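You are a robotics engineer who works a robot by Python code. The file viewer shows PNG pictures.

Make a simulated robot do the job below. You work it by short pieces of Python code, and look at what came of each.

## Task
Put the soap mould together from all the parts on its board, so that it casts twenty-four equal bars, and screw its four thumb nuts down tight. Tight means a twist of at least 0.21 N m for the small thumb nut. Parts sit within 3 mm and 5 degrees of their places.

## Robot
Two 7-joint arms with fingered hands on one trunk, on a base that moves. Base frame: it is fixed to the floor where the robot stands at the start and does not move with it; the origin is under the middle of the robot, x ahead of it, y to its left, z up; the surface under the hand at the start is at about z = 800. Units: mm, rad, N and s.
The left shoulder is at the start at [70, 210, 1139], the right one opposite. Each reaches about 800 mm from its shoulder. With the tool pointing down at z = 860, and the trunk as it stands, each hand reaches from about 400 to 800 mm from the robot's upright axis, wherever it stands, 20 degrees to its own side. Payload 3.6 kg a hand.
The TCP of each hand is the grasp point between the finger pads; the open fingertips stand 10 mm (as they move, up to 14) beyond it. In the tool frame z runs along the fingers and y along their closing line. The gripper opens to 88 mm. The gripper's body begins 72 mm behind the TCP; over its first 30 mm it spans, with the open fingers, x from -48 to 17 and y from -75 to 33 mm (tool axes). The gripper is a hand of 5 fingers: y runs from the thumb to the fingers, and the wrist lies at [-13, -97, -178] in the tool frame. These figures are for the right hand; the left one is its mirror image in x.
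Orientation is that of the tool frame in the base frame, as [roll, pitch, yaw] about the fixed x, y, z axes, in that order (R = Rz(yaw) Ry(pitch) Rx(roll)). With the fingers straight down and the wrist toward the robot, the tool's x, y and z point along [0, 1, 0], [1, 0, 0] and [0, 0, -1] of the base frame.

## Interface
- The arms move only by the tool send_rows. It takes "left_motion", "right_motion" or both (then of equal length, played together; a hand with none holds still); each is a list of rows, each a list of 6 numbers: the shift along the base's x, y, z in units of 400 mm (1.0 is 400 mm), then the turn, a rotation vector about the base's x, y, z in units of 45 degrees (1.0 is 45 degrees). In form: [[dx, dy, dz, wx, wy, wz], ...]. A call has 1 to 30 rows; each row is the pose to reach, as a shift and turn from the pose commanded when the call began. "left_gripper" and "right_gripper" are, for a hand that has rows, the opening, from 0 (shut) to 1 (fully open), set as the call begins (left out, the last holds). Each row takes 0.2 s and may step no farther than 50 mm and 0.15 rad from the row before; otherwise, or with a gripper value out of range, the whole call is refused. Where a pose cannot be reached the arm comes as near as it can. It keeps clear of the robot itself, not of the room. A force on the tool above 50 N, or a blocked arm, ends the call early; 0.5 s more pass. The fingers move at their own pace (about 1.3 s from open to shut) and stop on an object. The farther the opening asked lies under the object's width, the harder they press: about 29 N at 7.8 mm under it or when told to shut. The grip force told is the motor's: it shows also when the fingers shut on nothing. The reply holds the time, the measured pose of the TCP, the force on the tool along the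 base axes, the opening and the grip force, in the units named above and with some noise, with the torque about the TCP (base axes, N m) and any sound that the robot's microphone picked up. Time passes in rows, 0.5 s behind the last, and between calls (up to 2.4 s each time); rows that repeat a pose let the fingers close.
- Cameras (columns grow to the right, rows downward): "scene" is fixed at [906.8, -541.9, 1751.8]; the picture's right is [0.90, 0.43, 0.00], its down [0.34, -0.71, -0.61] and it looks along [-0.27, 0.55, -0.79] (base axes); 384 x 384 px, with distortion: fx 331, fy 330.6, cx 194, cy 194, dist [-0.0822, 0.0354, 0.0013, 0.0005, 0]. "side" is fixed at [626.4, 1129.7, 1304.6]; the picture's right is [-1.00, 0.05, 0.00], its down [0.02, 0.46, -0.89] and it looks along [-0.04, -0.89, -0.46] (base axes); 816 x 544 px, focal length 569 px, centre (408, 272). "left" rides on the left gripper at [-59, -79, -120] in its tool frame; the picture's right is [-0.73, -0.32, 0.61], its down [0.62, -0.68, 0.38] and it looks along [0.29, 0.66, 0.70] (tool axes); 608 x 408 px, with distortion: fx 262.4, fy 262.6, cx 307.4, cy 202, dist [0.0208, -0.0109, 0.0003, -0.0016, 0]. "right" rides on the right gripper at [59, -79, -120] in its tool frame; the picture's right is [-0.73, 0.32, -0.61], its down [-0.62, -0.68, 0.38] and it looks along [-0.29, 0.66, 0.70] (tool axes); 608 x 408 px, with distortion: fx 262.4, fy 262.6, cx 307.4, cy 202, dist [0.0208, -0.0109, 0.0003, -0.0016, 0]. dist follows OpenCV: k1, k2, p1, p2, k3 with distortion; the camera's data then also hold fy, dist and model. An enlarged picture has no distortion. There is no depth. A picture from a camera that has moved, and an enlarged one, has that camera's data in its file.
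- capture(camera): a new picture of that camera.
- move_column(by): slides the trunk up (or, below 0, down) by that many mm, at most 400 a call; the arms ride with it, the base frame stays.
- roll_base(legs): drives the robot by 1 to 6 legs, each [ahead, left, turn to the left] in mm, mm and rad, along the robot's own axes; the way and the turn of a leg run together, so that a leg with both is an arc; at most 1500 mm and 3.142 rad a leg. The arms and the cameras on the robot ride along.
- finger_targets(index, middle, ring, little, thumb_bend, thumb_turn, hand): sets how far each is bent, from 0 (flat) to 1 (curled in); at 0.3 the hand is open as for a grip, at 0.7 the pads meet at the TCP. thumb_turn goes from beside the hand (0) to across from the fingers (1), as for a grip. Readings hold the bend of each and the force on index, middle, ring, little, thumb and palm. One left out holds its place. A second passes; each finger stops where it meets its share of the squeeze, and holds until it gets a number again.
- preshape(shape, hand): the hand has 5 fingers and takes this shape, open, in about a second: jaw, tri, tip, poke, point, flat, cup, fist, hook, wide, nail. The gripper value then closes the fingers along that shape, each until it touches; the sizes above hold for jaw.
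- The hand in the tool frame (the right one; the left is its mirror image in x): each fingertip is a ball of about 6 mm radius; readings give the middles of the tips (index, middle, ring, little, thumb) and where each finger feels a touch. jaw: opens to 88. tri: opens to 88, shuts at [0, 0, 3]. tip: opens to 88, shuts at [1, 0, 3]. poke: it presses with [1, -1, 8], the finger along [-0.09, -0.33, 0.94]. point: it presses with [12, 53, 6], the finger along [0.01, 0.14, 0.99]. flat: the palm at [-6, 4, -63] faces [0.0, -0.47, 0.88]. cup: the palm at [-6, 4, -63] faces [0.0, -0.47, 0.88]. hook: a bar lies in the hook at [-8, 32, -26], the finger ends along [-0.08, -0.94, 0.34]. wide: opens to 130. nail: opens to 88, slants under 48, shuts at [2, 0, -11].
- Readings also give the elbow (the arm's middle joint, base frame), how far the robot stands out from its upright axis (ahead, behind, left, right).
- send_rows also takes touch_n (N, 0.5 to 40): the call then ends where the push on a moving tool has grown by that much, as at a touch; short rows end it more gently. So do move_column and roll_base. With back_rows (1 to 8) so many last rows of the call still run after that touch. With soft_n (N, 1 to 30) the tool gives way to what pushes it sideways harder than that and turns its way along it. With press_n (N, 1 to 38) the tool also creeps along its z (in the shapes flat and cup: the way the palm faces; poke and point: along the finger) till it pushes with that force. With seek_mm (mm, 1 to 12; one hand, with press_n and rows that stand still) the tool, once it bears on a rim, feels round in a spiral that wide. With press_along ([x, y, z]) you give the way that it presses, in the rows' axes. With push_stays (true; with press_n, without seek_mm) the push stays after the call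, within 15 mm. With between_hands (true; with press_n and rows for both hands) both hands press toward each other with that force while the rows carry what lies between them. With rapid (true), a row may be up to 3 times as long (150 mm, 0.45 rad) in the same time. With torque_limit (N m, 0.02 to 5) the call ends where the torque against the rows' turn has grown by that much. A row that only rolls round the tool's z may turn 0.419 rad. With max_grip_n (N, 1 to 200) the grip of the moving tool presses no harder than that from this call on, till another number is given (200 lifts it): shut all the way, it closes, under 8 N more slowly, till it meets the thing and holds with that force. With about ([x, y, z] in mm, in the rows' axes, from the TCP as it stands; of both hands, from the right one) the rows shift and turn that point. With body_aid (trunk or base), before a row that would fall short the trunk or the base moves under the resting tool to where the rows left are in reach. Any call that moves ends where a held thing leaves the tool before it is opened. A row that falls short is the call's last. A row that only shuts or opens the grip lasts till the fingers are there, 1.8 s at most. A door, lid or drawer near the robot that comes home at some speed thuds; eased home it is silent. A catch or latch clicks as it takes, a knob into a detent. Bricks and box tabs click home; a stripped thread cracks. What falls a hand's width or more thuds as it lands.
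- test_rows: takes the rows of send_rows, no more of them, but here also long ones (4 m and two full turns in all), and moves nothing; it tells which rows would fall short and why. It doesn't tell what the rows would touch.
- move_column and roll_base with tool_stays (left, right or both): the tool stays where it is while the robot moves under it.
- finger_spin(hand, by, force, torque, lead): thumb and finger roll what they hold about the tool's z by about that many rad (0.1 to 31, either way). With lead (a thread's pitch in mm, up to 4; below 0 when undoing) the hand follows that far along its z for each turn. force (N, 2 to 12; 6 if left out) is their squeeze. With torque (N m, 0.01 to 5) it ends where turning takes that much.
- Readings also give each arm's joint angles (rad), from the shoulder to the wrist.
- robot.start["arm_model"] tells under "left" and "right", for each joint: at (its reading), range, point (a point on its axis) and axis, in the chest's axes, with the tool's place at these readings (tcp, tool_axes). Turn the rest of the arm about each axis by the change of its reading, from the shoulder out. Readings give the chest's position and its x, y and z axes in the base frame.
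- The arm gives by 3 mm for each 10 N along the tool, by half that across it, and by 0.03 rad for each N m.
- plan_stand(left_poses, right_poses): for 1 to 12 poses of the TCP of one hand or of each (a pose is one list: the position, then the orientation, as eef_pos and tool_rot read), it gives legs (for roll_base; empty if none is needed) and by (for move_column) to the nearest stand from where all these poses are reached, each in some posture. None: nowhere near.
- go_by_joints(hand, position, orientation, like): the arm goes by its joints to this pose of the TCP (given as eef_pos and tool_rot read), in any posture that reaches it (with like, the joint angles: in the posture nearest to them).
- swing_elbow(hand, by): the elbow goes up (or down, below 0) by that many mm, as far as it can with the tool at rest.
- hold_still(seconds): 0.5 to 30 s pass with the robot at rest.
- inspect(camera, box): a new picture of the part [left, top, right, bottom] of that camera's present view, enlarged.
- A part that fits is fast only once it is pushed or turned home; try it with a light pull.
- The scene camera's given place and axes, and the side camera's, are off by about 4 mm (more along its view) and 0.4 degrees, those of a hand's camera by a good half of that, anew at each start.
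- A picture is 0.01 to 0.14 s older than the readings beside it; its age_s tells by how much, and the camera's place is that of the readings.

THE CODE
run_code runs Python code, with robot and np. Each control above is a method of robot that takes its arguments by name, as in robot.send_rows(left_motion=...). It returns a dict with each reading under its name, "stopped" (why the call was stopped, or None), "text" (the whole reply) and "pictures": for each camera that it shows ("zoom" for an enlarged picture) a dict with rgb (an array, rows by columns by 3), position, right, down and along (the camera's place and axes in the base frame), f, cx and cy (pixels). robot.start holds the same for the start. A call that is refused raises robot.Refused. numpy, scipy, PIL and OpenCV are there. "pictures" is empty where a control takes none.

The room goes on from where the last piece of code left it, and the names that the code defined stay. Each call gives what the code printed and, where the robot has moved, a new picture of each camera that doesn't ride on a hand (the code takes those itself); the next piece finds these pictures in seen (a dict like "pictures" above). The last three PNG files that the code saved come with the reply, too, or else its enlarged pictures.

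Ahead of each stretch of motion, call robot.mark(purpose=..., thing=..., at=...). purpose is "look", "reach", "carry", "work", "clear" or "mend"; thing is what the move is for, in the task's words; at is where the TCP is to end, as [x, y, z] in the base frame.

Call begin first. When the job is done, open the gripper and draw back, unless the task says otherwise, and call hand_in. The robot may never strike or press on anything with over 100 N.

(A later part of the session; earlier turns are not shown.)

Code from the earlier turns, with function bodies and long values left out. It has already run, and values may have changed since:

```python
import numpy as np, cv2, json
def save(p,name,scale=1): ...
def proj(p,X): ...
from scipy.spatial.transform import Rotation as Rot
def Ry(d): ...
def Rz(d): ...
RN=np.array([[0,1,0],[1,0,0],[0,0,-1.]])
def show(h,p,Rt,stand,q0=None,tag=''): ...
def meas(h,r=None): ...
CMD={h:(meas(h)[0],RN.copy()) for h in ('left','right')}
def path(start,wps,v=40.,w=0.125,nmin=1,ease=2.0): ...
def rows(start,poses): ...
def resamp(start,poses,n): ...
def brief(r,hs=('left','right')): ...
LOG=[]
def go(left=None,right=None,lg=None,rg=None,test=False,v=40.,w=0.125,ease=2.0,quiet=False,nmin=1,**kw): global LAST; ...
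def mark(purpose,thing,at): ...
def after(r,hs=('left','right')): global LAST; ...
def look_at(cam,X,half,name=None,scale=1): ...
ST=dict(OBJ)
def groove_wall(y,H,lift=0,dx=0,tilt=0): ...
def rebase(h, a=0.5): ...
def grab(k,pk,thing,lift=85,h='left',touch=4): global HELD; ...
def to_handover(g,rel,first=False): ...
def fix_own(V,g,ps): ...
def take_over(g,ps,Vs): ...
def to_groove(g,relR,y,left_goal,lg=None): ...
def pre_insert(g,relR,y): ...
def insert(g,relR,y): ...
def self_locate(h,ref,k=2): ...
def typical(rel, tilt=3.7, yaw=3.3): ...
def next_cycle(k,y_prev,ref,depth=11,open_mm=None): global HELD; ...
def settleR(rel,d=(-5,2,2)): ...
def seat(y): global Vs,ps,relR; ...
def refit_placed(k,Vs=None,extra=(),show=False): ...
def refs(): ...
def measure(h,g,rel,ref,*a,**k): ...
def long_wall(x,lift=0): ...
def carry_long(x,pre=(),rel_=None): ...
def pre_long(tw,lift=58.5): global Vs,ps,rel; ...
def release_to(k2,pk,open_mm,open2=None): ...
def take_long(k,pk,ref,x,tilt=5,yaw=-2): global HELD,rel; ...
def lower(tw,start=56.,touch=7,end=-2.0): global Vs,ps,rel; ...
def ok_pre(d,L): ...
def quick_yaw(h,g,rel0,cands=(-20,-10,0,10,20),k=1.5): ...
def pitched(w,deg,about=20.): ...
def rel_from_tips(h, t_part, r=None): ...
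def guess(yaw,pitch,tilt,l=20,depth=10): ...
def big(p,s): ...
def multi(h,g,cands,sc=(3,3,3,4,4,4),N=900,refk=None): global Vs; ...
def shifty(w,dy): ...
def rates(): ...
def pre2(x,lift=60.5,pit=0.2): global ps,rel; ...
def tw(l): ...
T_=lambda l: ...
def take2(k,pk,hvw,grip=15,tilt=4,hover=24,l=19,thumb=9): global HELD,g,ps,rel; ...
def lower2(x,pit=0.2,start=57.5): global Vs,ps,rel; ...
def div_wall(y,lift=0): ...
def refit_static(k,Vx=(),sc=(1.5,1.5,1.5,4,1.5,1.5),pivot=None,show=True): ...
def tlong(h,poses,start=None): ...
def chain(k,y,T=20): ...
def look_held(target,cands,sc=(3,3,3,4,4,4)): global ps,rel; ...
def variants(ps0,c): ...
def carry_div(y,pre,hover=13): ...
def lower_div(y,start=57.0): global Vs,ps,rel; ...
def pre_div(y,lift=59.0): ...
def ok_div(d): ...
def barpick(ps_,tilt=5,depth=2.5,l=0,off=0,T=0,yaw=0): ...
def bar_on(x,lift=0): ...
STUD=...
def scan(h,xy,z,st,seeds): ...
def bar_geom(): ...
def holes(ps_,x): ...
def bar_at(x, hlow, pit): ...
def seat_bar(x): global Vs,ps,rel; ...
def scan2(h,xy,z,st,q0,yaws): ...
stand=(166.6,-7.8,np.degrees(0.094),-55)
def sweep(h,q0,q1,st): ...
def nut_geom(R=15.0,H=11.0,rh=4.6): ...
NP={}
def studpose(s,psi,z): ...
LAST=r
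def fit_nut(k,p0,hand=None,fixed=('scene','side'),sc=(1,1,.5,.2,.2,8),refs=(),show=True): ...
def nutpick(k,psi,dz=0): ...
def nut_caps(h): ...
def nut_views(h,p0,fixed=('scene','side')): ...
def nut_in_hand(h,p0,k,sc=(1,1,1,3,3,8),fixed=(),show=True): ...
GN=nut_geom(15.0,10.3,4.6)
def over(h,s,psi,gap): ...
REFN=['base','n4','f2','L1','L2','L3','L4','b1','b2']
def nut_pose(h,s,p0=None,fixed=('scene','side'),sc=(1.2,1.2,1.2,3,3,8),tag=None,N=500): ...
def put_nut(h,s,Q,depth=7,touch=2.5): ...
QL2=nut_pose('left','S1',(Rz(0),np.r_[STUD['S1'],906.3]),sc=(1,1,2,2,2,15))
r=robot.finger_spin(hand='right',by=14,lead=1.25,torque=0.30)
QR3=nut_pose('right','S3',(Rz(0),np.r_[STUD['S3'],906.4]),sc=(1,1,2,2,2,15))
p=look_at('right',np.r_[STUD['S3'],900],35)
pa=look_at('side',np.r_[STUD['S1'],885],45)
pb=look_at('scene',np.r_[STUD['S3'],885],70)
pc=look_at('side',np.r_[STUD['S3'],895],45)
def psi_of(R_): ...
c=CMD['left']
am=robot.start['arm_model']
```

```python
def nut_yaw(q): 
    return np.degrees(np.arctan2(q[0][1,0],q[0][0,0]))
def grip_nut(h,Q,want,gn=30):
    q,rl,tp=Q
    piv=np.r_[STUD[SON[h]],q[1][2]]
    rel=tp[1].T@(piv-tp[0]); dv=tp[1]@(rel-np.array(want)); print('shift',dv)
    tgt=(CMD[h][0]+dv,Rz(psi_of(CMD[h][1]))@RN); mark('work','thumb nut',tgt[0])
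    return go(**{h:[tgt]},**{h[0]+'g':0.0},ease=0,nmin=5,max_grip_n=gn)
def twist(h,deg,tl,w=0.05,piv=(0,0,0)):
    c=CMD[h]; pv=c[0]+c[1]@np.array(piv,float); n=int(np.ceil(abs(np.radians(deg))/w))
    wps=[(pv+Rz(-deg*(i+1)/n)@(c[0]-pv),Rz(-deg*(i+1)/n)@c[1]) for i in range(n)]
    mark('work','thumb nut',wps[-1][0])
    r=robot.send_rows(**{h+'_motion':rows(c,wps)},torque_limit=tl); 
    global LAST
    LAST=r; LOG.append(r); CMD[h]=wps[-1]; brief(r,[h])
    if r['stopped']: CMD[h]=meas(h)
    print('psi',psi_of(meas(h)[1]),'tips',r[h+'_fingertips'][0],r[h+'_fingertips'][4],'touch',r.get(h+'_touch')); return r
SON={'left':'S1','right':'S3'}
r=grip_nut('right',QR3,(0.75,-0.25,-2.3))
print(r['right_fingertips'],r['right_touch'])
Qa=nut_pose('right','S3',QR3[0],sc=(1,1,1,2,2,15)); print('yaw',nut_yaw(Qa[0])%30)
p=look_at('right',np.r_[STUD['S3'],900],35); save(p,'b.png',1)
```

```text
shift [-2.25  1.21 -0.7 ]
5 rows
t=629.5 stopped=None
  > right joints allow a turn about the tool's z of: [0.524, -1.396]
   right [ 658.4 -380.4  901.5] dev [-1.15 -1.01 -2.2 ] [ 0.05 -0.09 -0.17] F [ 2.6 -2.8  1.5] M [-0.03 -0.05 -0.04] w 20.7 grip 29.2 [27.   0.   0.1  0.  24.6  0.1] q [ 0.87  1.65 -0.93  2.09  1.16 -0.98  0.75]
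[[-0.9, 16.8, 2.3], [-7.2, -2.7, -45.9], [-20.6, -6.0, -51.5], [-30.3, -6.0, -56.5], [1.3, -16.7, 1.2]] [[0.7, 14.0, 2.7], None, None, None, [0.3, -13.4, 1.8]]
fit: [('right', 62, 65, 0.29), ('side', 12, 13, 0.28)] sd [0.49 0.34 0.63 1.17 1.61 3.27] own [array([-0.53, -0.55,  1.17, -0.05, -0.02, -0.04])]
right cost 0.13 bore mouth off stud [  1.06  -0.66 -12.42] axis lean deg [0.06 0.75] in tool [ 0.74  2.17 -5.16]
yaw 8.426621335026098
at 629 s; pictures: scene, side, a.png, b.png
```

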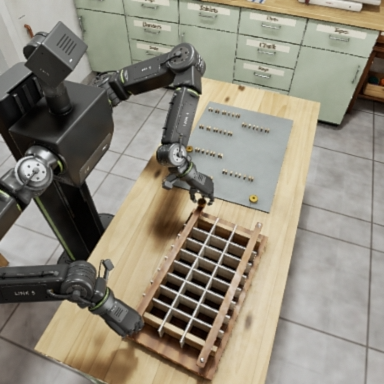

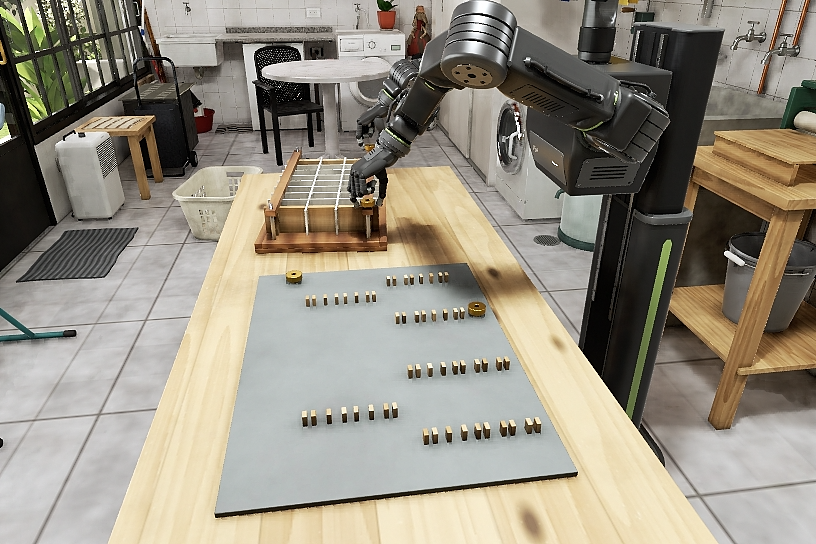

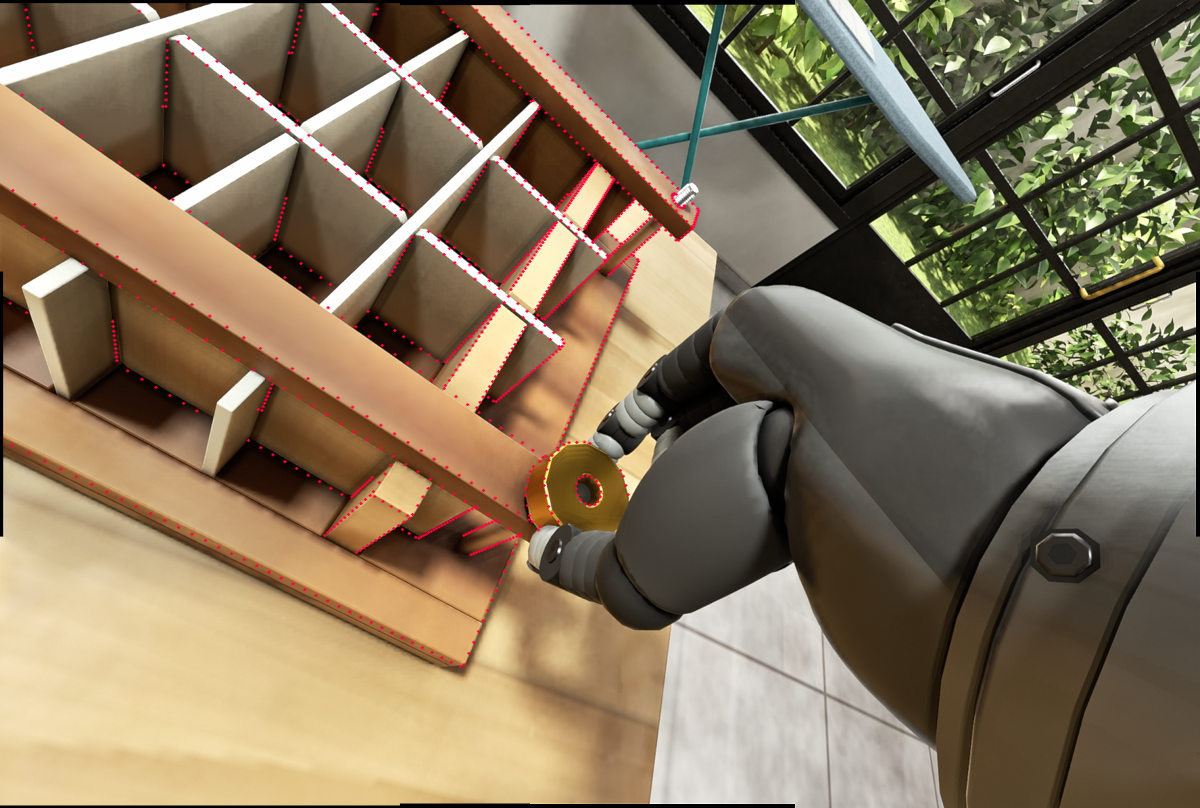

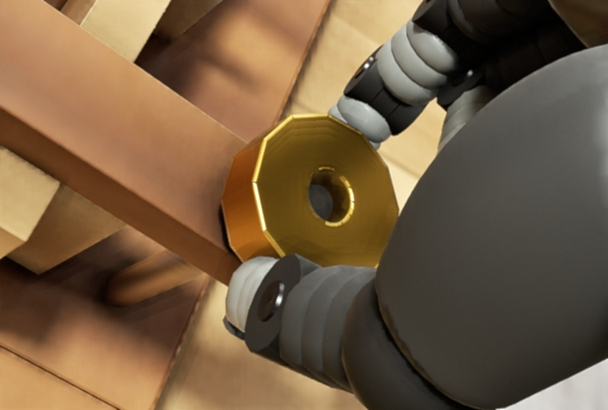

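```python
r=twist('right',42,0.30,w=0.05,piv=(0.5,1.5,0))
Qb=nut_pose('right','S3',Qa[0],sc=(1,1,1,2,2,15)); print('yaw',nut_yaw(Qb[0])%30)
p=look_at('right',np.r_[STUD['S3'],900],35); save(p,'b.png',1)
```

```text
t=634.0 stopped=stopped in row 11 (right hand): the torque grew by the amount asked; the commanded pose is now the measured one
  > right joints allow a turn about the tool's z of: [1.571, -0.698]
  > stopped in row 11 (right hand): the torque grew by the amount asked; the commanded pose is now the measured one
   right [ 660.5 -378.3  901.8] dev [ 0.84 -0.04 -1.9 ] [-0.1 -0.4 13.7] F [1.2 0.4 0.8] M [ 0.03 -0.01  0.35] w 20.0 grip 28.7 [30.5  0.1  0.   0.  29.4  0. ] q [-0.25  1.97  0.01  2.15  1.04 -1.03  1.58]
psi -31.21495898444548 tips [1.2, 15.5, 2.9] [-4.4, -16.5, 1.0] touch [[1.1, 13.0, 2.8], None, None, None, [-3.2, -14.3, 2.1]]
fit: [('right', 64, 67, 0.23), ('side', 10, 11, 1.58)] sd [0.35 0.63 0.91 0.97 1.58 3.17] own [array([-0.93, -0.9 ,  0.03, -0.09,  0.  ,  0.02])]
right cost 0.13 bore mouth off stud [  0.17  -0.51 -12.82] axis lean deg [ 0.46 -2.44] in tool [-2.6   1.   -3.76]
yaw 7.3389217106810065
at 634 s; pictures: scene, side, a.png, b.png
```

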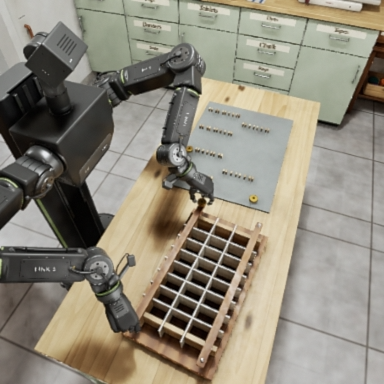

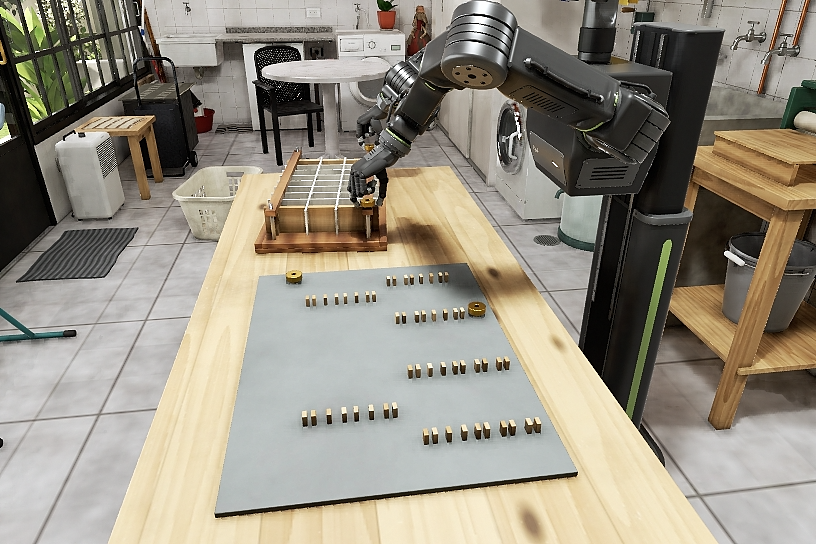

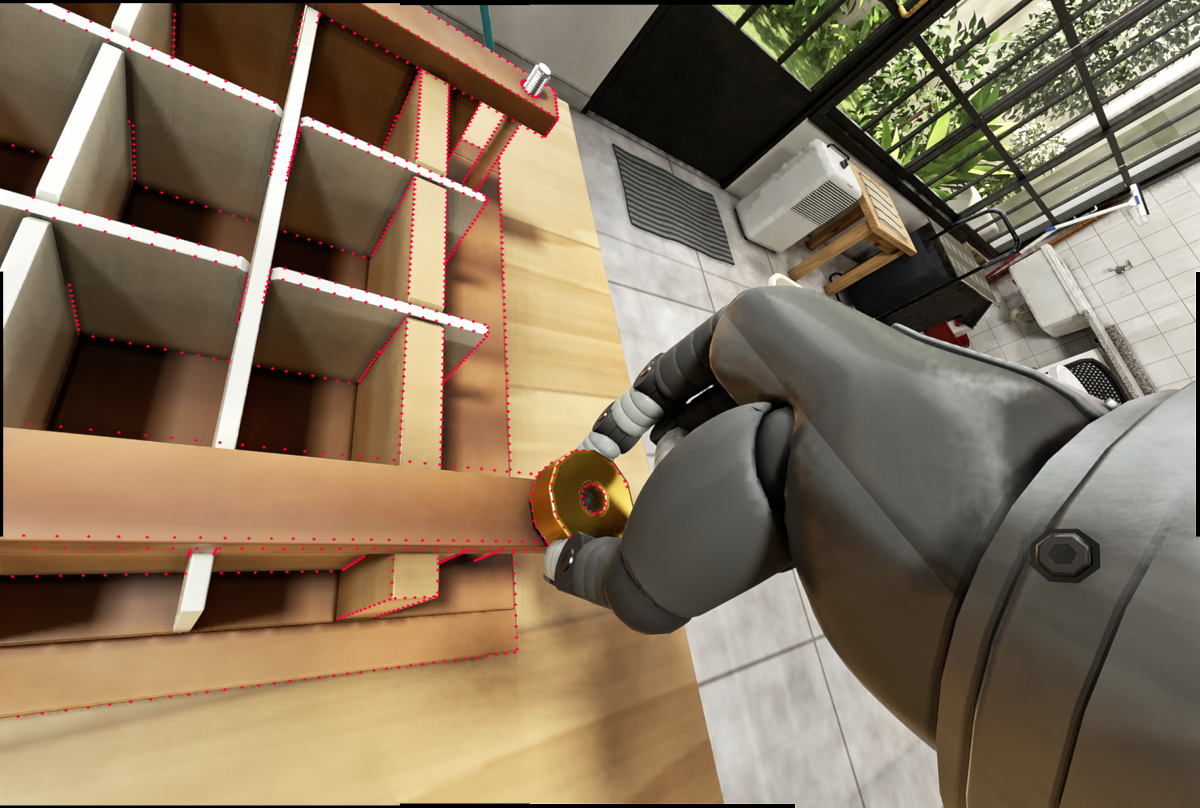

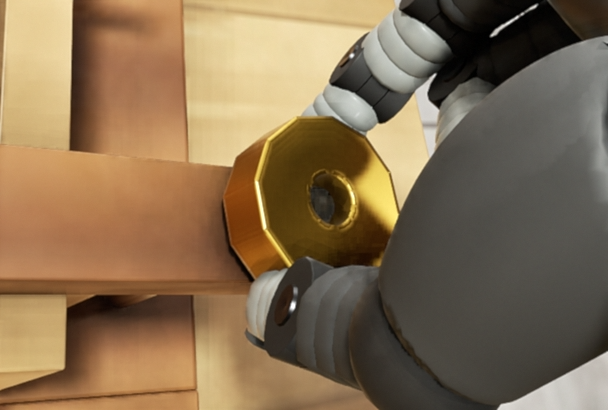

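```python
c=CMD['right']; cl=CMD['left']
mark('work','thumb nut',cl[0])
r=go(left=[cl],right=[(c[0]+[0,0,1],c[1],0.5),(c[0]+[0,0,35],c[1],14)],lg=0.0,rg=0.5,ease=1,max_grip_n=30)
print(r['left_fingertips'],r['left_touch'])
Qa=nut_pose('left','S1',QL2[0],sc=(1,1,1,2,2,15)); print('yaw',nut_yaw(Qa[0])%30)
pa=look_at('side',np.r_[STUD['S1'],900],30)
r=twist('left',58,0.28,w=0.06,piv=(-0.5,0.7,0))
Qb=nut_pose('left','S1',Qa[0],sc=(1,1,1,2,2,15)); print('yaw',nut_yaw(Qb[0])%30)
pb=look_at('side',np.r_[STUD['S1'],900],30); save(np.hstack([pa['rgb'],pb['rgb']]),'b.png')
```

```text
6 rows
t=636.5 stopped=None
  > left joints allow a turn about the tool's z of: [1.047, -1.222]
  > right joints allow a turn about the tool's z of: [1.396, -1.571]
   left [656.4  45.9 903.1] dev [-0.9  0.4  0.3] [0.04 0.07 0.06] F [-2.9 -0.3  0.5] M [ 0.01 -0.01  0.04] w 20.7 grip 29.2 [24.7  0.   0.1  0.1 27.2  0. ] q [ 2.07  0.24 -2.11  1.97  1.21 -1.18  1.93]
   right [ 660.2 -378.7  936.8] dev [-0.3 -0.4 -0. ] [ 0.04  0.18 -0.52] F [ 0.3 -0.3  1.1] M [-0.01  0.01 -0.03] w 44.9 grip 0.1 [0.1 0.  0.  0.  0.  0. ] q [-0.15  2.    0.    2.14  1.16 -1.07  1.5 ]
[[0.5, 17.7, 3.7], [6.6, -1.9, -48.8], [21.1, -5.1, -54.3], [31.3, -5.2, -58.0], [-0.4, -16.0, 1.7]] [[0.2, 14.5, 2.6], None, None, None, [0.4, -13.1, 2.4]]
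fit: [('left', 62, 66, 0.39), ('scene', 89, 92, 0.26), ('side', 72, 73, 0.47)] sd [0.19 0.16 0.16 0.84 1.05 3.11] own [array([ 1.28, -0.38, -0.63,  0.02,  0.03,  0.04])]
left cost 0.27 bore mouth off stud [  0.04  -0.06 -11.62] axis lean deg [0.   0.23] in tool [-0.06  3.16 -3.6 ]
yaw 23.836601863172618
t=639.4 stopped=stopped in row 9 (left hand): the torque grew by the amount asked; the commanded pose is now the measured one
  > left joints allow a turn about the tool's z of: [0.524, -1.745]
  > stopped in row 9 (left hand): the torque grew by the amount asked; the commanded pose is now the measured one
   left [656.4  48.7 902.5] dev [-1.56  2.7  -0.3 ] [ 0.23 -0.06 33.76] F [-2.9  0.6  0.7] M [0.   0.02 0.37] w 20.6 grip 29.0 [28.7  0.   0.   0.1 31.2  0. ] q [ 2.07  0.38 -2.14  2.02  1.11 -0.91  1.55]
psi -12.47913394690237 tips [0.5, 17.7, 3.7] [-4.3, -15.6, 2.4] touch [[-0.5, 16.4, 3.4], None, None, None, [-3.2, -12.7, 2.1]]
fit: [('left', 67, 67, 0.35), ('scene', 74, 77, 0.3), ('side', 84, 84, 0.37)] sd [0.19 0.14 0.14 0.73 0.96 2.87] own [array([-0.11, -0.37, -0.67,  0.  ,  0.06,  0.05])]
left cost 0.15 bore mouth off stud [ -0.08  -0.01 -11.68] axis lean deg [ 0.43 -0.18] in tool [-2.6   3.8  -3.34]
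yaw 14.123326132424838
at 639 s; pictures: scene, side, a.png, b.png
```

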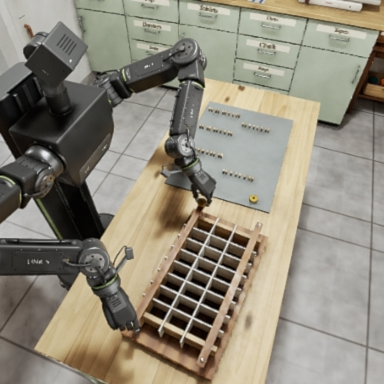

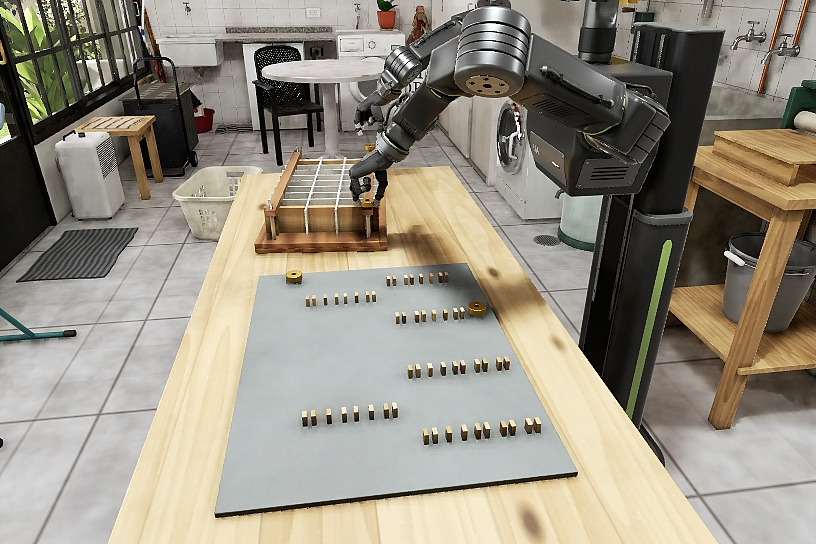

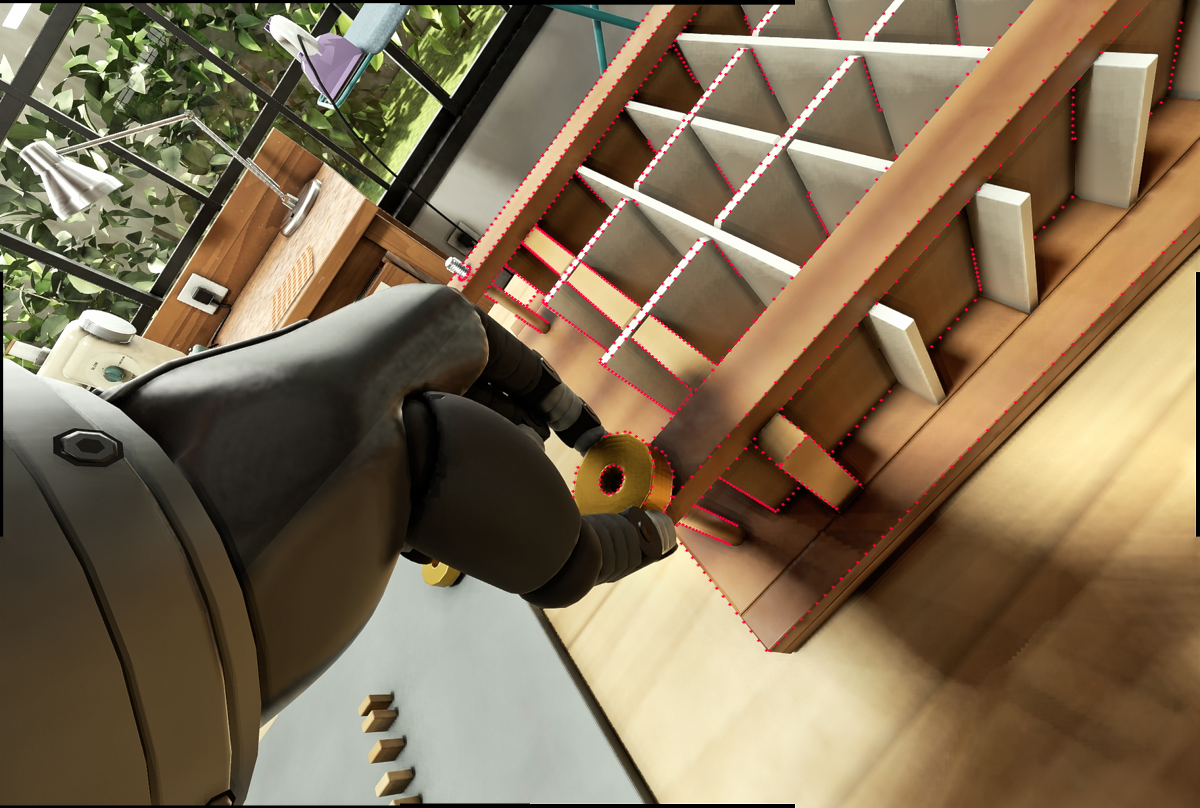

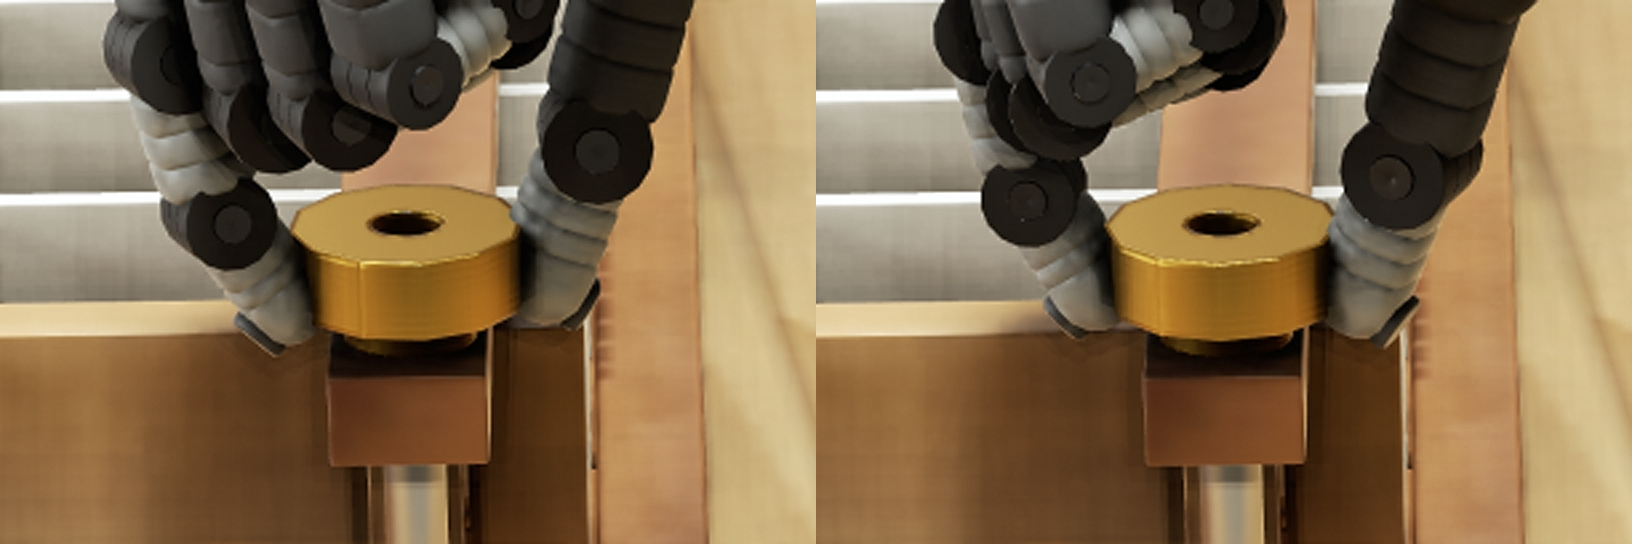

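```python
ST['nS1']=(GN,)+Qb[0]; ST['nS3']=(GN,Rz(8),np.r_[STUD['S3'],906.2])
print({k:(v[1],nut_yaw(v)) for k,v in NP.items()})
pa=look_at('side',NP['N1'][1],40); pb=look_at('side',NP['N3'][1],40); pc=look_at('scene',NP['N1'][1],60); pd=look_at('scene',NP['N3'][1],60)
save(np.hstack([pa['rgb'],pb['rgb']]),'a.png'); save(np.hstack([pc['rgb'],pd['rgb']]),'b.png')
for p,k in ((pa,'N1'),(pb,'N3'),(pc,'N1'),(pd,'N3')): print(k,proj(p,NP[k][1]))
```

```text
{'N1': (array([475.71, 326.87, 821.83]), np.float64(2.709488393279468)), 'N2': (array([695.24, 197.64, 821.83]), np.float64(-0.32985816125955003)), 'N3': (array([793.43, 198.99, 821.81]), np.float64(2.189061428347549)), 'N4': (array([608.05, 602.25, 821.9 ]), np.float64(-14.800000000000002))}
N1 [[408.12 271.85]]
N3 [[407.47 271.87]]
N1 [[192.1  192.42]]
N3 [[191.49 191.72]]
at 639 s; pictures: a.png, b.png
```

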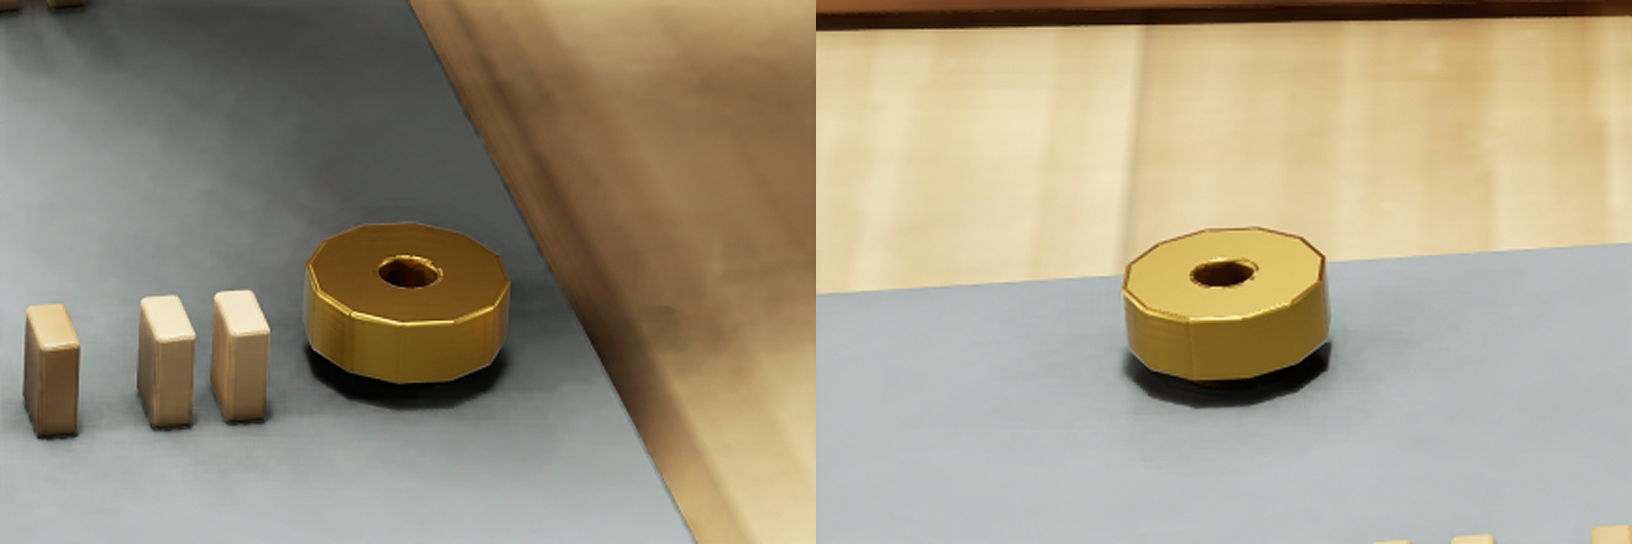

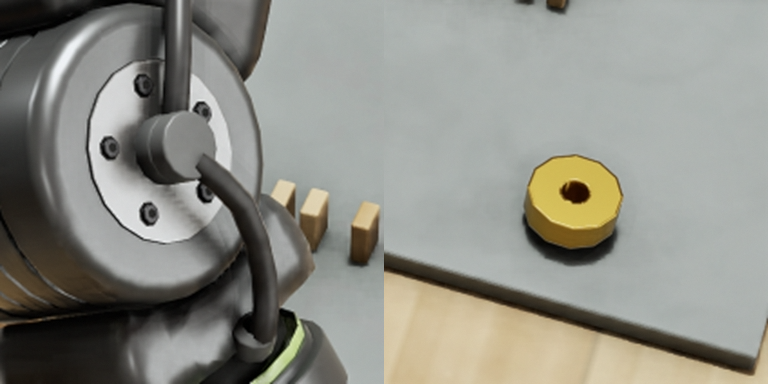

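```python
qr=np.array(LAST['right_joint angles']); ql=np.array(LAST['left_joint angles'])
qr0=np.array([1.27,1.58,-1.22,1.78,1.92,-1.06,-.58])
for psi in (32.2,62.2,92.2):
    show('right',*nutpick('N3',psi),stand,qr0,tag='N3 %d'%psi)
for psi in (0,20,40):
    show('right',*studpose('S4',psi,903),stand,qr0,tag='S4 %d'%psi)
for psi in (-20,): show('right',*studpose('S4',psi,903),stand,qr0,tag='S4 %d'%psi)
for psi in (20,0,-20,-40,-60):
    show('left',*studpose('S2',psi,903),stand,ql,tag='S2 %d'%psi)
for psi in (-27.3,-57.3,-87.3):
    show('left',*nutpick('N1',psi),stand,ql,tag='N1 %d'%psi)
for psi in (92.7,122.7):
    show('right',*nutpick('N1',psi),stand,qr0,tag='N1 %d'%psi)
for psi in (2.2,-27.8):
    show('left',*nutpick('N3',psi),stand,ql,tag='N3 %d'%psi)
```

```text
N3 32 right err 0.0 q [ 1.41 -0.24 -1.6   0.63  1.15 -0.87  0.54] minmargin 0.16@2 elbow [ 532.  -85. 1037.]
N3 62 right err 3.3 q [ 1.39 -0.37 -1.4   0.19  1.64 -0.87 -0.56] minmargin 0.03@2 elbow [ 513.  -48. 1040.]
N3 92 right err 50.5 q [ 1.34 -0.26 -1.29  0.33  1.74 -1.12 -1.08] minmargin 0.14@2 elbow [ 527.  -79. 1027.]
S4 0 right err 0.0 q [ 1.6   1.   -1.64  1.15  1.42 -0.92  0.31] minmargin 0.50@6 elbow [ 468. -434. 1089.]
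S4 20 right err 0.0 q [ 1.57  0.97 -1.58  0.99  1.75 -0.94 -0.29] minmargin 0.48@6 elbow [ 475. -428. 1084.]
S4 40 right err 0.0 q [ 1.57  0.84 -1.6   0.67  2.08 -1.11 -0.9 ] minmargin 0.30@6 elbow [ 500. -399. 1085.]
S4 -20 right err 0.0 q [ 1.7   0.96 -1.8   1.21  1.21 -1.01  0.84] minmargin 0.41@6 elbow [ 476. -426. 1104.]
S2 20 left err 0.0 q [ 1.73 -0.05 -1.97  0.82  1.35 -1.12  1.26] minmargin 0.29@6 elbow [ 521.  192. 1122.]
S2 0 left err 0.0 q [ 1.7   0.07 -1.86  0.93  1.34 -0.97  0.92] minmargin 0.44@6 elbow [ 522.  230. 1116.]
S2 -20 left err 0.0 q [ 1.65  0.13 -1.77  0.91  1.5  -0.87  0.42] minmargin 0.53@2 elbow [ 521.  248. 1105.]
S2 -40 left err 0.0 q [ 1.6   0.11 -1.69  0.74  1.8  -0.89 -0.21] minmargin 0.51@2 elbow [ 522.  241. 1092.]
S2 -60 left err 3.9 q [ 1.55 -0.14 -1.47  0.14  1.99 -1.16 -0.96] minmargin 0.11@4 elbow [ 521.  163. 1083.]
N1 -27 left err 0.0 q [ 1.26  1.79 -1.67  2.42  1.21 -0.62  0.16] minmargin 0.09@4 elbow [ 150.  508. 1094.]
N1 -57 left err 0.0 q [ 1.33  1.71 -1.68  2.24  1.84 -0.77 -0.79] minmargin 0.27@4 elbow [ 173.  512. 1085.]
N1 -87 left err 0.0 q [ 1.45  1.56 -1.74  2.07 -1.07  1.08  1.8 ] minmargin 0.33@6 elbow [ 217.  515. 1076.]
N1 92 right err 0.0 q [ 1.37 -0.33 -1.67  1.31  1.29 -0.85  0.18] minmargin 0.07@2 elbow [ 516.  -59. 1026.]
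N1 122 right err 17.1 q [ 1.37 -0.4  -1.65  1.02  1.84 -0.96 -0.75] minmargin 0.00@2 elbow [ 506.  -41. 1029.]
N3 2 left err 0.0 q [ 1.57  0.58 -1.86  1.44  1.03 -0.89  1.07] minmargin 0.52@6 elbow [ 472.  378. 1078.]
N3 -27 left err 0.0 q [ 1.5   0.64 -1.75  1.32  1.47 -0.71  0.17] minmargin 0.71@6 elbow [ 463.  390. 1063.]
at 639 s; pictures: none, as the robot has not moved
```

```python
cl=CMD['left']; cr=CMD['right']
PL=nutpick('N1',-57.3); PR=nutpick('N3',32.2)
wl=[(cl[0]+[0,0,1],cl[1],0.5),(cl[0]+[0,0,35],cl[1],16),(np.array([610,230,935.]),Rz(-40)@RN),(PL[0]+[25,0,70],PL[1]),(PL[0]+[0,0,42],PL[1],25)]
wr=[(cr[0]+[0,0,4],Rz(-28)@RN,1.0),(np.array([725,-170,950.]),Rz(10)@RN),(np.array([782,125,945.]),Rz(30)@RN),(PR[0]+[0,-8,75],PR[1]),(PR[0]+[0,0,42],PR[1],25)]
r=go(left=wl+[PL],right=wr+[PR],test=True)
print(r['text'])
```

```text
24 rows; right hand would fall short: row 15, 16, 17, 18, 19, 20, 21, 22, 23, 24 (row 15: joint 1, 2 at its end (1 is at the shoulder); short by 32.0 mm and 0.035 rad; the last pose is in reach with the trunk moved by -50.0 mm; with body_aid the robot looks for a place from which the rows are in reach)
left fingertips at the last pose, as now bent (base frame): [[487.0, 310.0, 817.0], [482.0, 331.0, 869.0], [493.0, 340.0, 875.0], [501.0, 346.0, 879.0], [466.0, 337.0, 818.0]]
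right fingertips at the last pose, as now bent (base frame): [[817.0, 214.0, 817.0], [795.0, 192.0, 860.0], [799.0, 179.0, 867.0], [803.0, 170.0, 872.0], [769.0, 184.0, 817.0]]
right hand would fall short: row 15, 16, 17, 18, 19, 20, 21, 22, 23, 24 (row 15: joint 1, 2 at its end (1 is at the shoulder); short by 32.0 mm and 0.035 rad; the last pose is in reach with the trunk moved by -50.0 mm; with body_aid the robot looks for a place from which the rows are in reach)
left fingertips at the last pose, as now bent (base frame): [[487.0, 310.0, 817.0], [482.0, 331.0, 869.0], [493.0, 340.0, 875.0], [501.0, 346.0, 879.0], [466.0, 337.0, 818.0]]
right fingertips at the last pose, as now bent (base frame): [[817.0, 214.0, 817.0], [795.0, 192.0, 860.0], [799.0, 179.0, 867.0], [803.0, 170.0, 872.0], [769.0, 184.0, 817.0]]
at 639 s; pictures: scene, side
```

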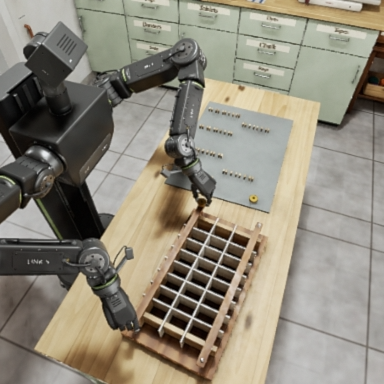

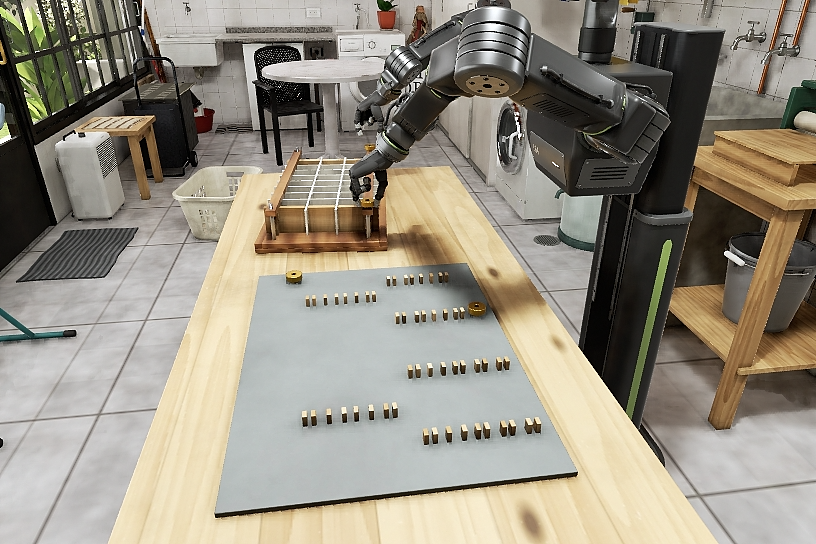

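```python
def trial(wl,wr,tag=''):
    ps={'left':path(CMD['left'],wl),'right':path(CMD['right'],wr)}; n=min(30,max(len(p) for p in ps.values()))
    r=robot.test_rows(**{h+'_motion':rows(CMD[h],resamp(CMD[h],p,n)) for h,p in ps.items()})
    print(tag,n,r['text'].split('\n')[0][:330]); return r
for psi in (2.2,17,32.2,47):
    PRx=nutpick('N3',psi)
    for first in ((cr[0]+[0,0,4],Rz(25)@RN),(cr[0]+[40,0,20],Rz(15)@RN),(cr[0]+[60,40,10],Rz(0)@RN)):
        wr=[first,(np.array([745,-170,950.]),Rz(25)@RN),(np.array([782,125,945.]),PRx[1]),(PRx[0]+[0,-8,75],PRx[1]),(PRx[0]+[0,0,42],PRx[1],25),PRx]
        trial(wl+[PL],wr,'psi %d first %s'%(psi,first[0].round()))
```

```text
psi 2 first [ 660. -378.  941.] 28 right hand would fall short: row 19, 20, 21, 22, 23, 24, 25, 26, 27, 28 (row 19: joint 1, 2 at its end (1 is at the shoulder); short by 40.0 mm and 0.052 rad; the last pose is in reach with the trunk moved by -150.0 mm; with body_aid the robot looks for a place from which the rows are in reach)
psi 2 first [ 700. -378.  957.] 26 right hand would fall short: row 17, 18, 19, 20, 21, 22, 23, 24, 25, 26 (row 17: joint 1, 2 at its end (1 is at the shoulder); short by 34.0 mm and 0.052 rad; the last pose is in reach with the trunk moved by -150.0 mm; with body_aid the robot looks for a place from which the rows are in reach)
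psi 2 first [ 720. -338.  947.] 23 right hand would fall short: row 14, 15, 16, 17, 18, 19, 20, 21, 22, 23 (row 14: joint 1, 2 at its end (1 is at the shoulder); short by 41.0 mm and 0.052 rad; the last pose is in reach with the trunk moved by -150.0 mm; with body_aid the robot looks for a place from which the rows are in reach)
psi 17 first [ 660. -378.  941.] 28 every row is in reach
psi 17 first [ 700. -378.  957.] 26 right hand would fall short: row 17, 18, 19, 20, 21, 22, 23, 24, 25, 26 (row 17: joint 1, 2 at its end (1 is at the shoulder); short by 27.0 mm and 0.017 rad; the last pose is in reach with the trunk moved by -100.0 mm; with body_aid the robot looks for a place from which the rows are in reach)
psi 17 first [ 720. -338.  947.] 23 right hand would fall short: row 14, 15, 16, 17, 18, 19, 20, 21, 22, 23 (row 14: joint 1, 2 at its end (1 is at the shoulder); short by 34.0 mm and 0.017 rad; the last pose is in reach with the trunk moved by -100.0 mm; with body_aid the robot looks for a place from which the rows are in reach)
psi 32 first [ 660. -378.  941.] 28 every row is in reach
psi 32 first [ 700. -378.  957.] 26 right hand would fall short: row 17, 18, 19, 20, 21, 22, 23, 24, 25, 26 (row 17: joint 1, 2 at its end (1 is at the shoulder); short by 21.0 mm and 0.0 rad; the last pose is in reach with the trunk moved by -50.0 mm; with body_aid the robot looks for a place from which the rows are in reach)
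psi 32 first [ 720. -338.  947.] 23 right hand would fall short: row 14, 15, 16, 17, 18, 19, 20, 21, 22, 23 (row 14: joint 1, 2 at its end (1 is at the shoulder); short by 28.0 mm and 0.017 rad; the last pose is in reach with the trunk moved by -50.0 mm; with body_aid the robot looks for a place from which the rows are in reach)
psi 47 first [ 660. -378.  941.] 28 right hand would fall short: row 19, 20, 21, 22, 23, 24, 25, 26, 27, 28 (row 19: joint 1, 2 at its end (1 is at the shoulder); short by 25.0 mm and 0.035 rad; the last pose is in reach with the trunk moved by -50.0 mm; with body_aid the robot looks for a place from which the rows are in reach)
psi 47 first [ 700. -378.  957.] 26 right hand would fall short: row 17, 18, 19, 20, 21, 22, 23, 24, 25, 26 (row 17: joint 1, 2 at its end (1 is at the shoulder); short by 19.0 mm and 0.017 rad; the last pose is in reach with the trunk moved by -50.0 mm; with body_aid the robot looks for a place from which the rows are in reach)
psi 47 first [ 720. -338.  947.] 23 right hand would fall short: row 14, 15, 16, 17, 18, 19, 20, 21, 22, 23 (row 14: joint 1, 2 at its end (1 is at the shoulder); short by 26.0 mm and 0.035 rad; the last pose is in reach with the trunk moved by -50.0 mm; with body_aid the robot looks for a place from which the rows are in reach)
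at 639 s; pictures: scene, side
```

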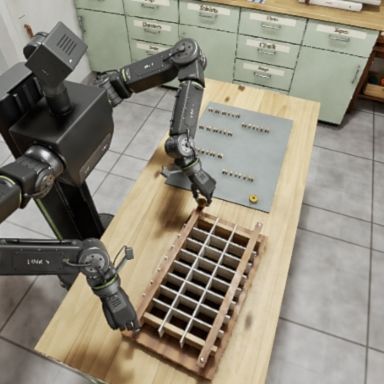

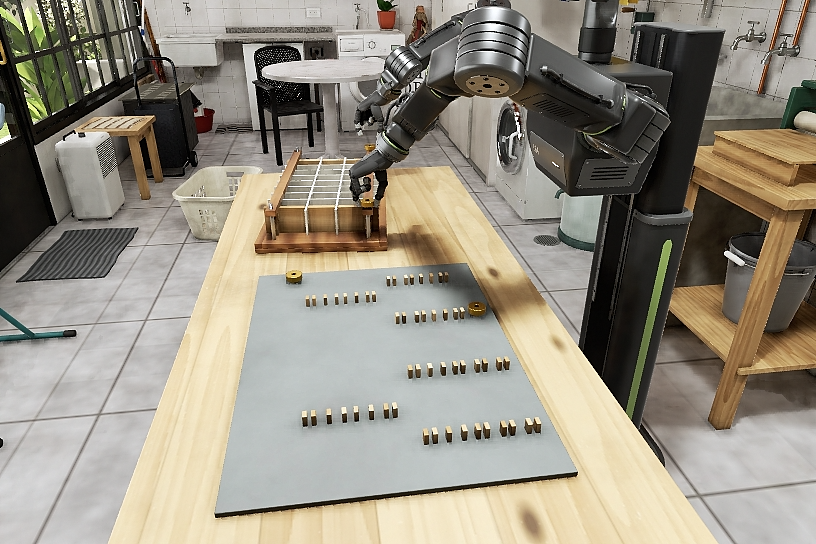

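```python
PRx=PR
def mkwr(first,mid):
    return [first,(np.array(mid),PRx[1]),(np.array([782,125,942.]),PRx[1]),(PRx[0]+[0,-8,75],PRx[1]),(PRx[0]+[0,0,42],PRx[1],25)]
for first in ((cr[0]+[0,0,0],Rz(32)@RN),(cr[0]+[0,20,0],Rz(32)@RN),(cr[0]+[10,50,0],Rz(32)@RN),(cr[0]+[10,100,0],Rz(32)@RN),(cr[0]+[20,0,0],Rz(32)@RN),(cr[0]+[-10,60,0],Rz(32)@RN)):
    for mid in ([745,-170,940.],):
        trial(wl+[PL],mkwr(first,mid)+[PRx],'first %s'%(first[0].round()))
```

```text
first [ 660. -378.  937.] 29 every row is in reach
first [ 660. -358.  937.] 28 every row is in reach
first [ 670. -328.  937.] 28 right hand would fall short: row 19, 20, 21, 22, 23, 24, 25, 26, 27, 28 (row 19: joint 1, 2 at its end (1 is at the shoulder); short by 30.0 mm and 0.0 rad; the last pose is in reach with the trunk moved by -50.0 mm; with body_aid the robot looks for a place from which the rows are in reach)
first [ 670. -278.  937.] 27 right hand would fall short: row 18, 19, 20, 21, 22, 23, 24, 25, 26, 27 (row 18: joint 1, 2 at its end (1 is at the shoulder); short by 31.0 mm and 0.0 rad; the last pose is in reach with the trunk moved by -50.0 mm; with body_aid the robot looks for a place from which the rows are in reach)
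first [ 680. -378.  937.] 29 every row is in reach
first [ 650. -318.  937.] 28 every row is in reach
at 639 s; pictures: scene, side
```

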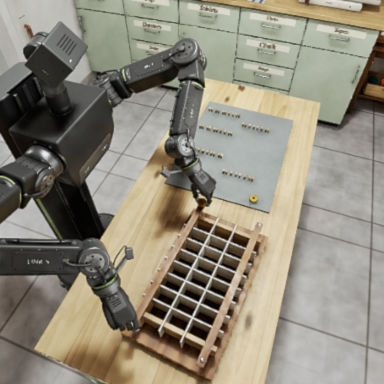

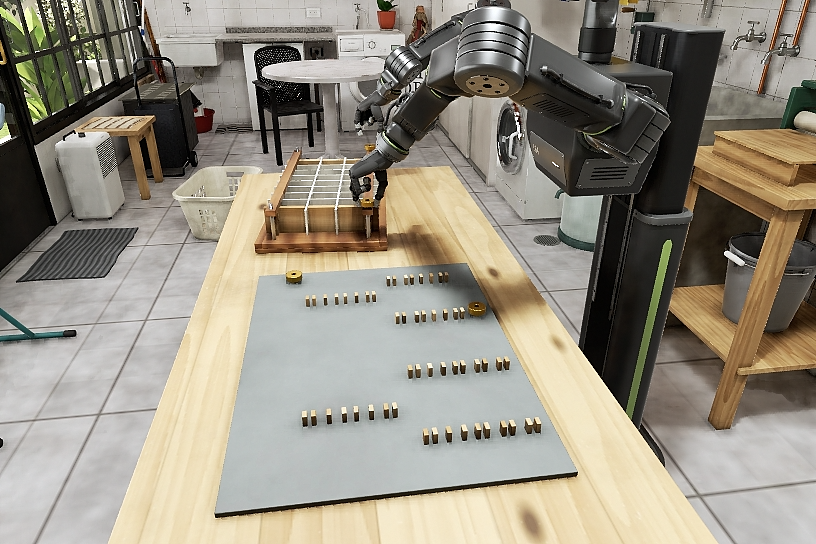

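```python
mark('reach','thumb nut',PL[0])
w1=[(cl[0]+[0,0,1],cl[1],0.5),(cl[0]+[0,0,35],cl[1],16),(np.array([610,230,935.]),Rz(-40)@RN)]
r=go(left=w1,right=[(cr[0]+[-3,10,0],Rz(32)@RN),(cr[0]+[15,50,2],Rz(32)@RN)],lg=0.466,rg=0.466,max_grip_n=10)
wl2=[(PL[0]+[25,0,70],PL[1]),(PL[0]+[0,0,42],PL[1],25)]
wr2=[(np.array([745,-170,940.]),PR[1]),(np.array([782,125,942.]),PR[1]),(PR[0]+[0,-8,75],PR[1]),(PR[0]+[0,0,42],PR[1],25)]
trial(wl2+[PL],wr2+[PR])
```

```text
12 rows
t=642.5 stopped=None
  > left joints allow a turn about the tool's z of: [1.571, -2.443]
  > right joints allow a turn about the tool's z of: [2.094, -1.396]
   left [609.9 229.6 935.9] dev [-0.1 -0.4  0.9] [ 0.02  0.11 -0.78] F [-0.5 -0.3  0.1] M [ 0.03 -0.01 -0.01] w 41.5 grip 0.0 [0.1 0.  0.  0.  0.  0. ] q [ 2.18  1.15 -2.18  2.14  1.67 -0.76  0.14]
   right [ 675.2 -327.   939.8] dev [-0.3  1.3  1. ] [ 0.05  0.14 -0.76] F [-0.8  0.  -0.1] M [-0.01 -0.01  0.02] w 40.0 grip 0.0 [0.1 0.  0.  0.  0.  0. ] q [-0.21  1.81  0.15  1.94  1.82 -0.78 -0.08]
 19 right hand would fall short: row 10, 11, 12, 13, 14, 15, 16, 17, 18, 19 (row 10: joint 1, 2 at its end (1 is at the shoulder); short by 35.0 mm and 0.0 rad; another posture of the arm reaches the last pose; with body_aid the robot looks for a place from which the rows are in reach)
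at 642 s; pictures: scene, side
```

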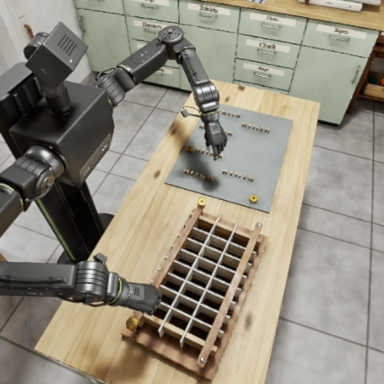

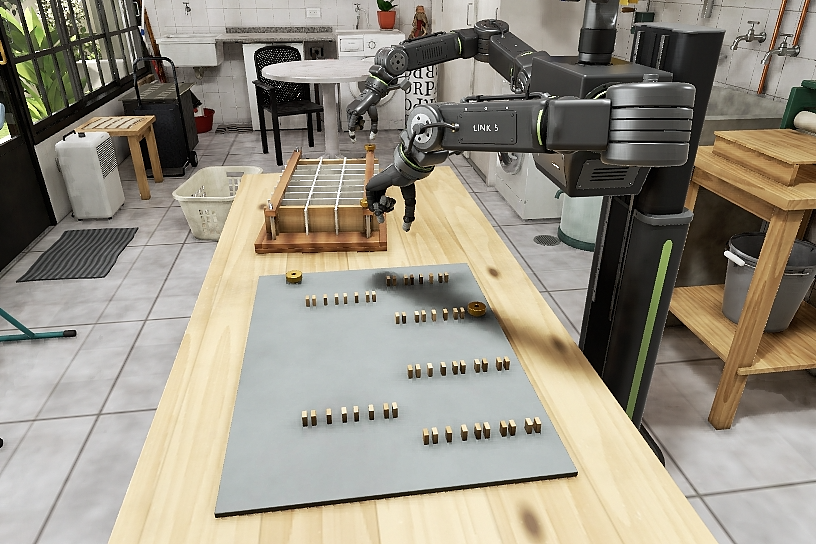

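```python
print(LAST['right_elbow'],LAST['left_elbow'])
show('right',*CMD['right'],stand,qr0)
show('right',*CMD['right'],stand,np.array(LAST['right_joint angles']))
```

```text
[330.2, -498.9, 1154.4] [324.7, 494.2, 1159.6]
 right err 0.0 q [ 1.39  1.5  -1.28  1.93  1.62 -1.04 -0.04] minmargin 0.38@6 elbow [ 335. -509. 1084.]
 right err 0.0 q [-0.25  1.86  0.15  1.93  1.87 -0.73 -0.11] minmargin 0.59@4 elbow [ 333. -498. 1166.]
at 642 s; pictures: none, as the robot has not moved
```

```python
mark('reach','thumb nut',PR[0])
r=robot.swing_elbow(hand='right',by=-85); LAST=r; LOG.append(r); brief(r); print(r['right_elbow'])
trial(wl2+[PL],wr2+[PR]);
```

```text
t=643.8 stopped=None
  > right hand out of reach, approached as far as the arm can: row 1
   left [610.1 230.1 935.7] dev [0.1 0.1 0.7] [ 0.09  0.19 -0.73] F [ 0.1  0.3 -0.7] M [ 0.   -0.03  0.01] w 41.5 grip 0.1 [0.  0.  0.  0.2 0.  0. ] q [ 2.19  1.15 -2.17  2.14  1.68 -0.77  0.14]
   right [ 675.  -326.3  939.7] dev [-0.5  2.   0.9] [ 0.05  0.14 -0.76] F [ 1.   0.5 -0.9] M [ 0.02 -0.02 -0.02] w 40.0 grip 0.0 [0.  0.1 0.  0.1 0.1 0. ] q [-0.63  1.66  0.7   1.94  1.68 -0.96 -0.04]
[331.8, -505.8, 1107.1]
 19 right hand would fall short: row 10, 11, 12, 13, 14, 15, 16, 17, 18, 19 (row 10: joint 1, 2 at its end (1 is at the shoulder); short by 34.0 mm and 0.0 rad; another posture of the arm reaches the last pose; with body_aid the robot looks for a place from which the rows are in reach)
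at 644 s; pictures: scene, side
```

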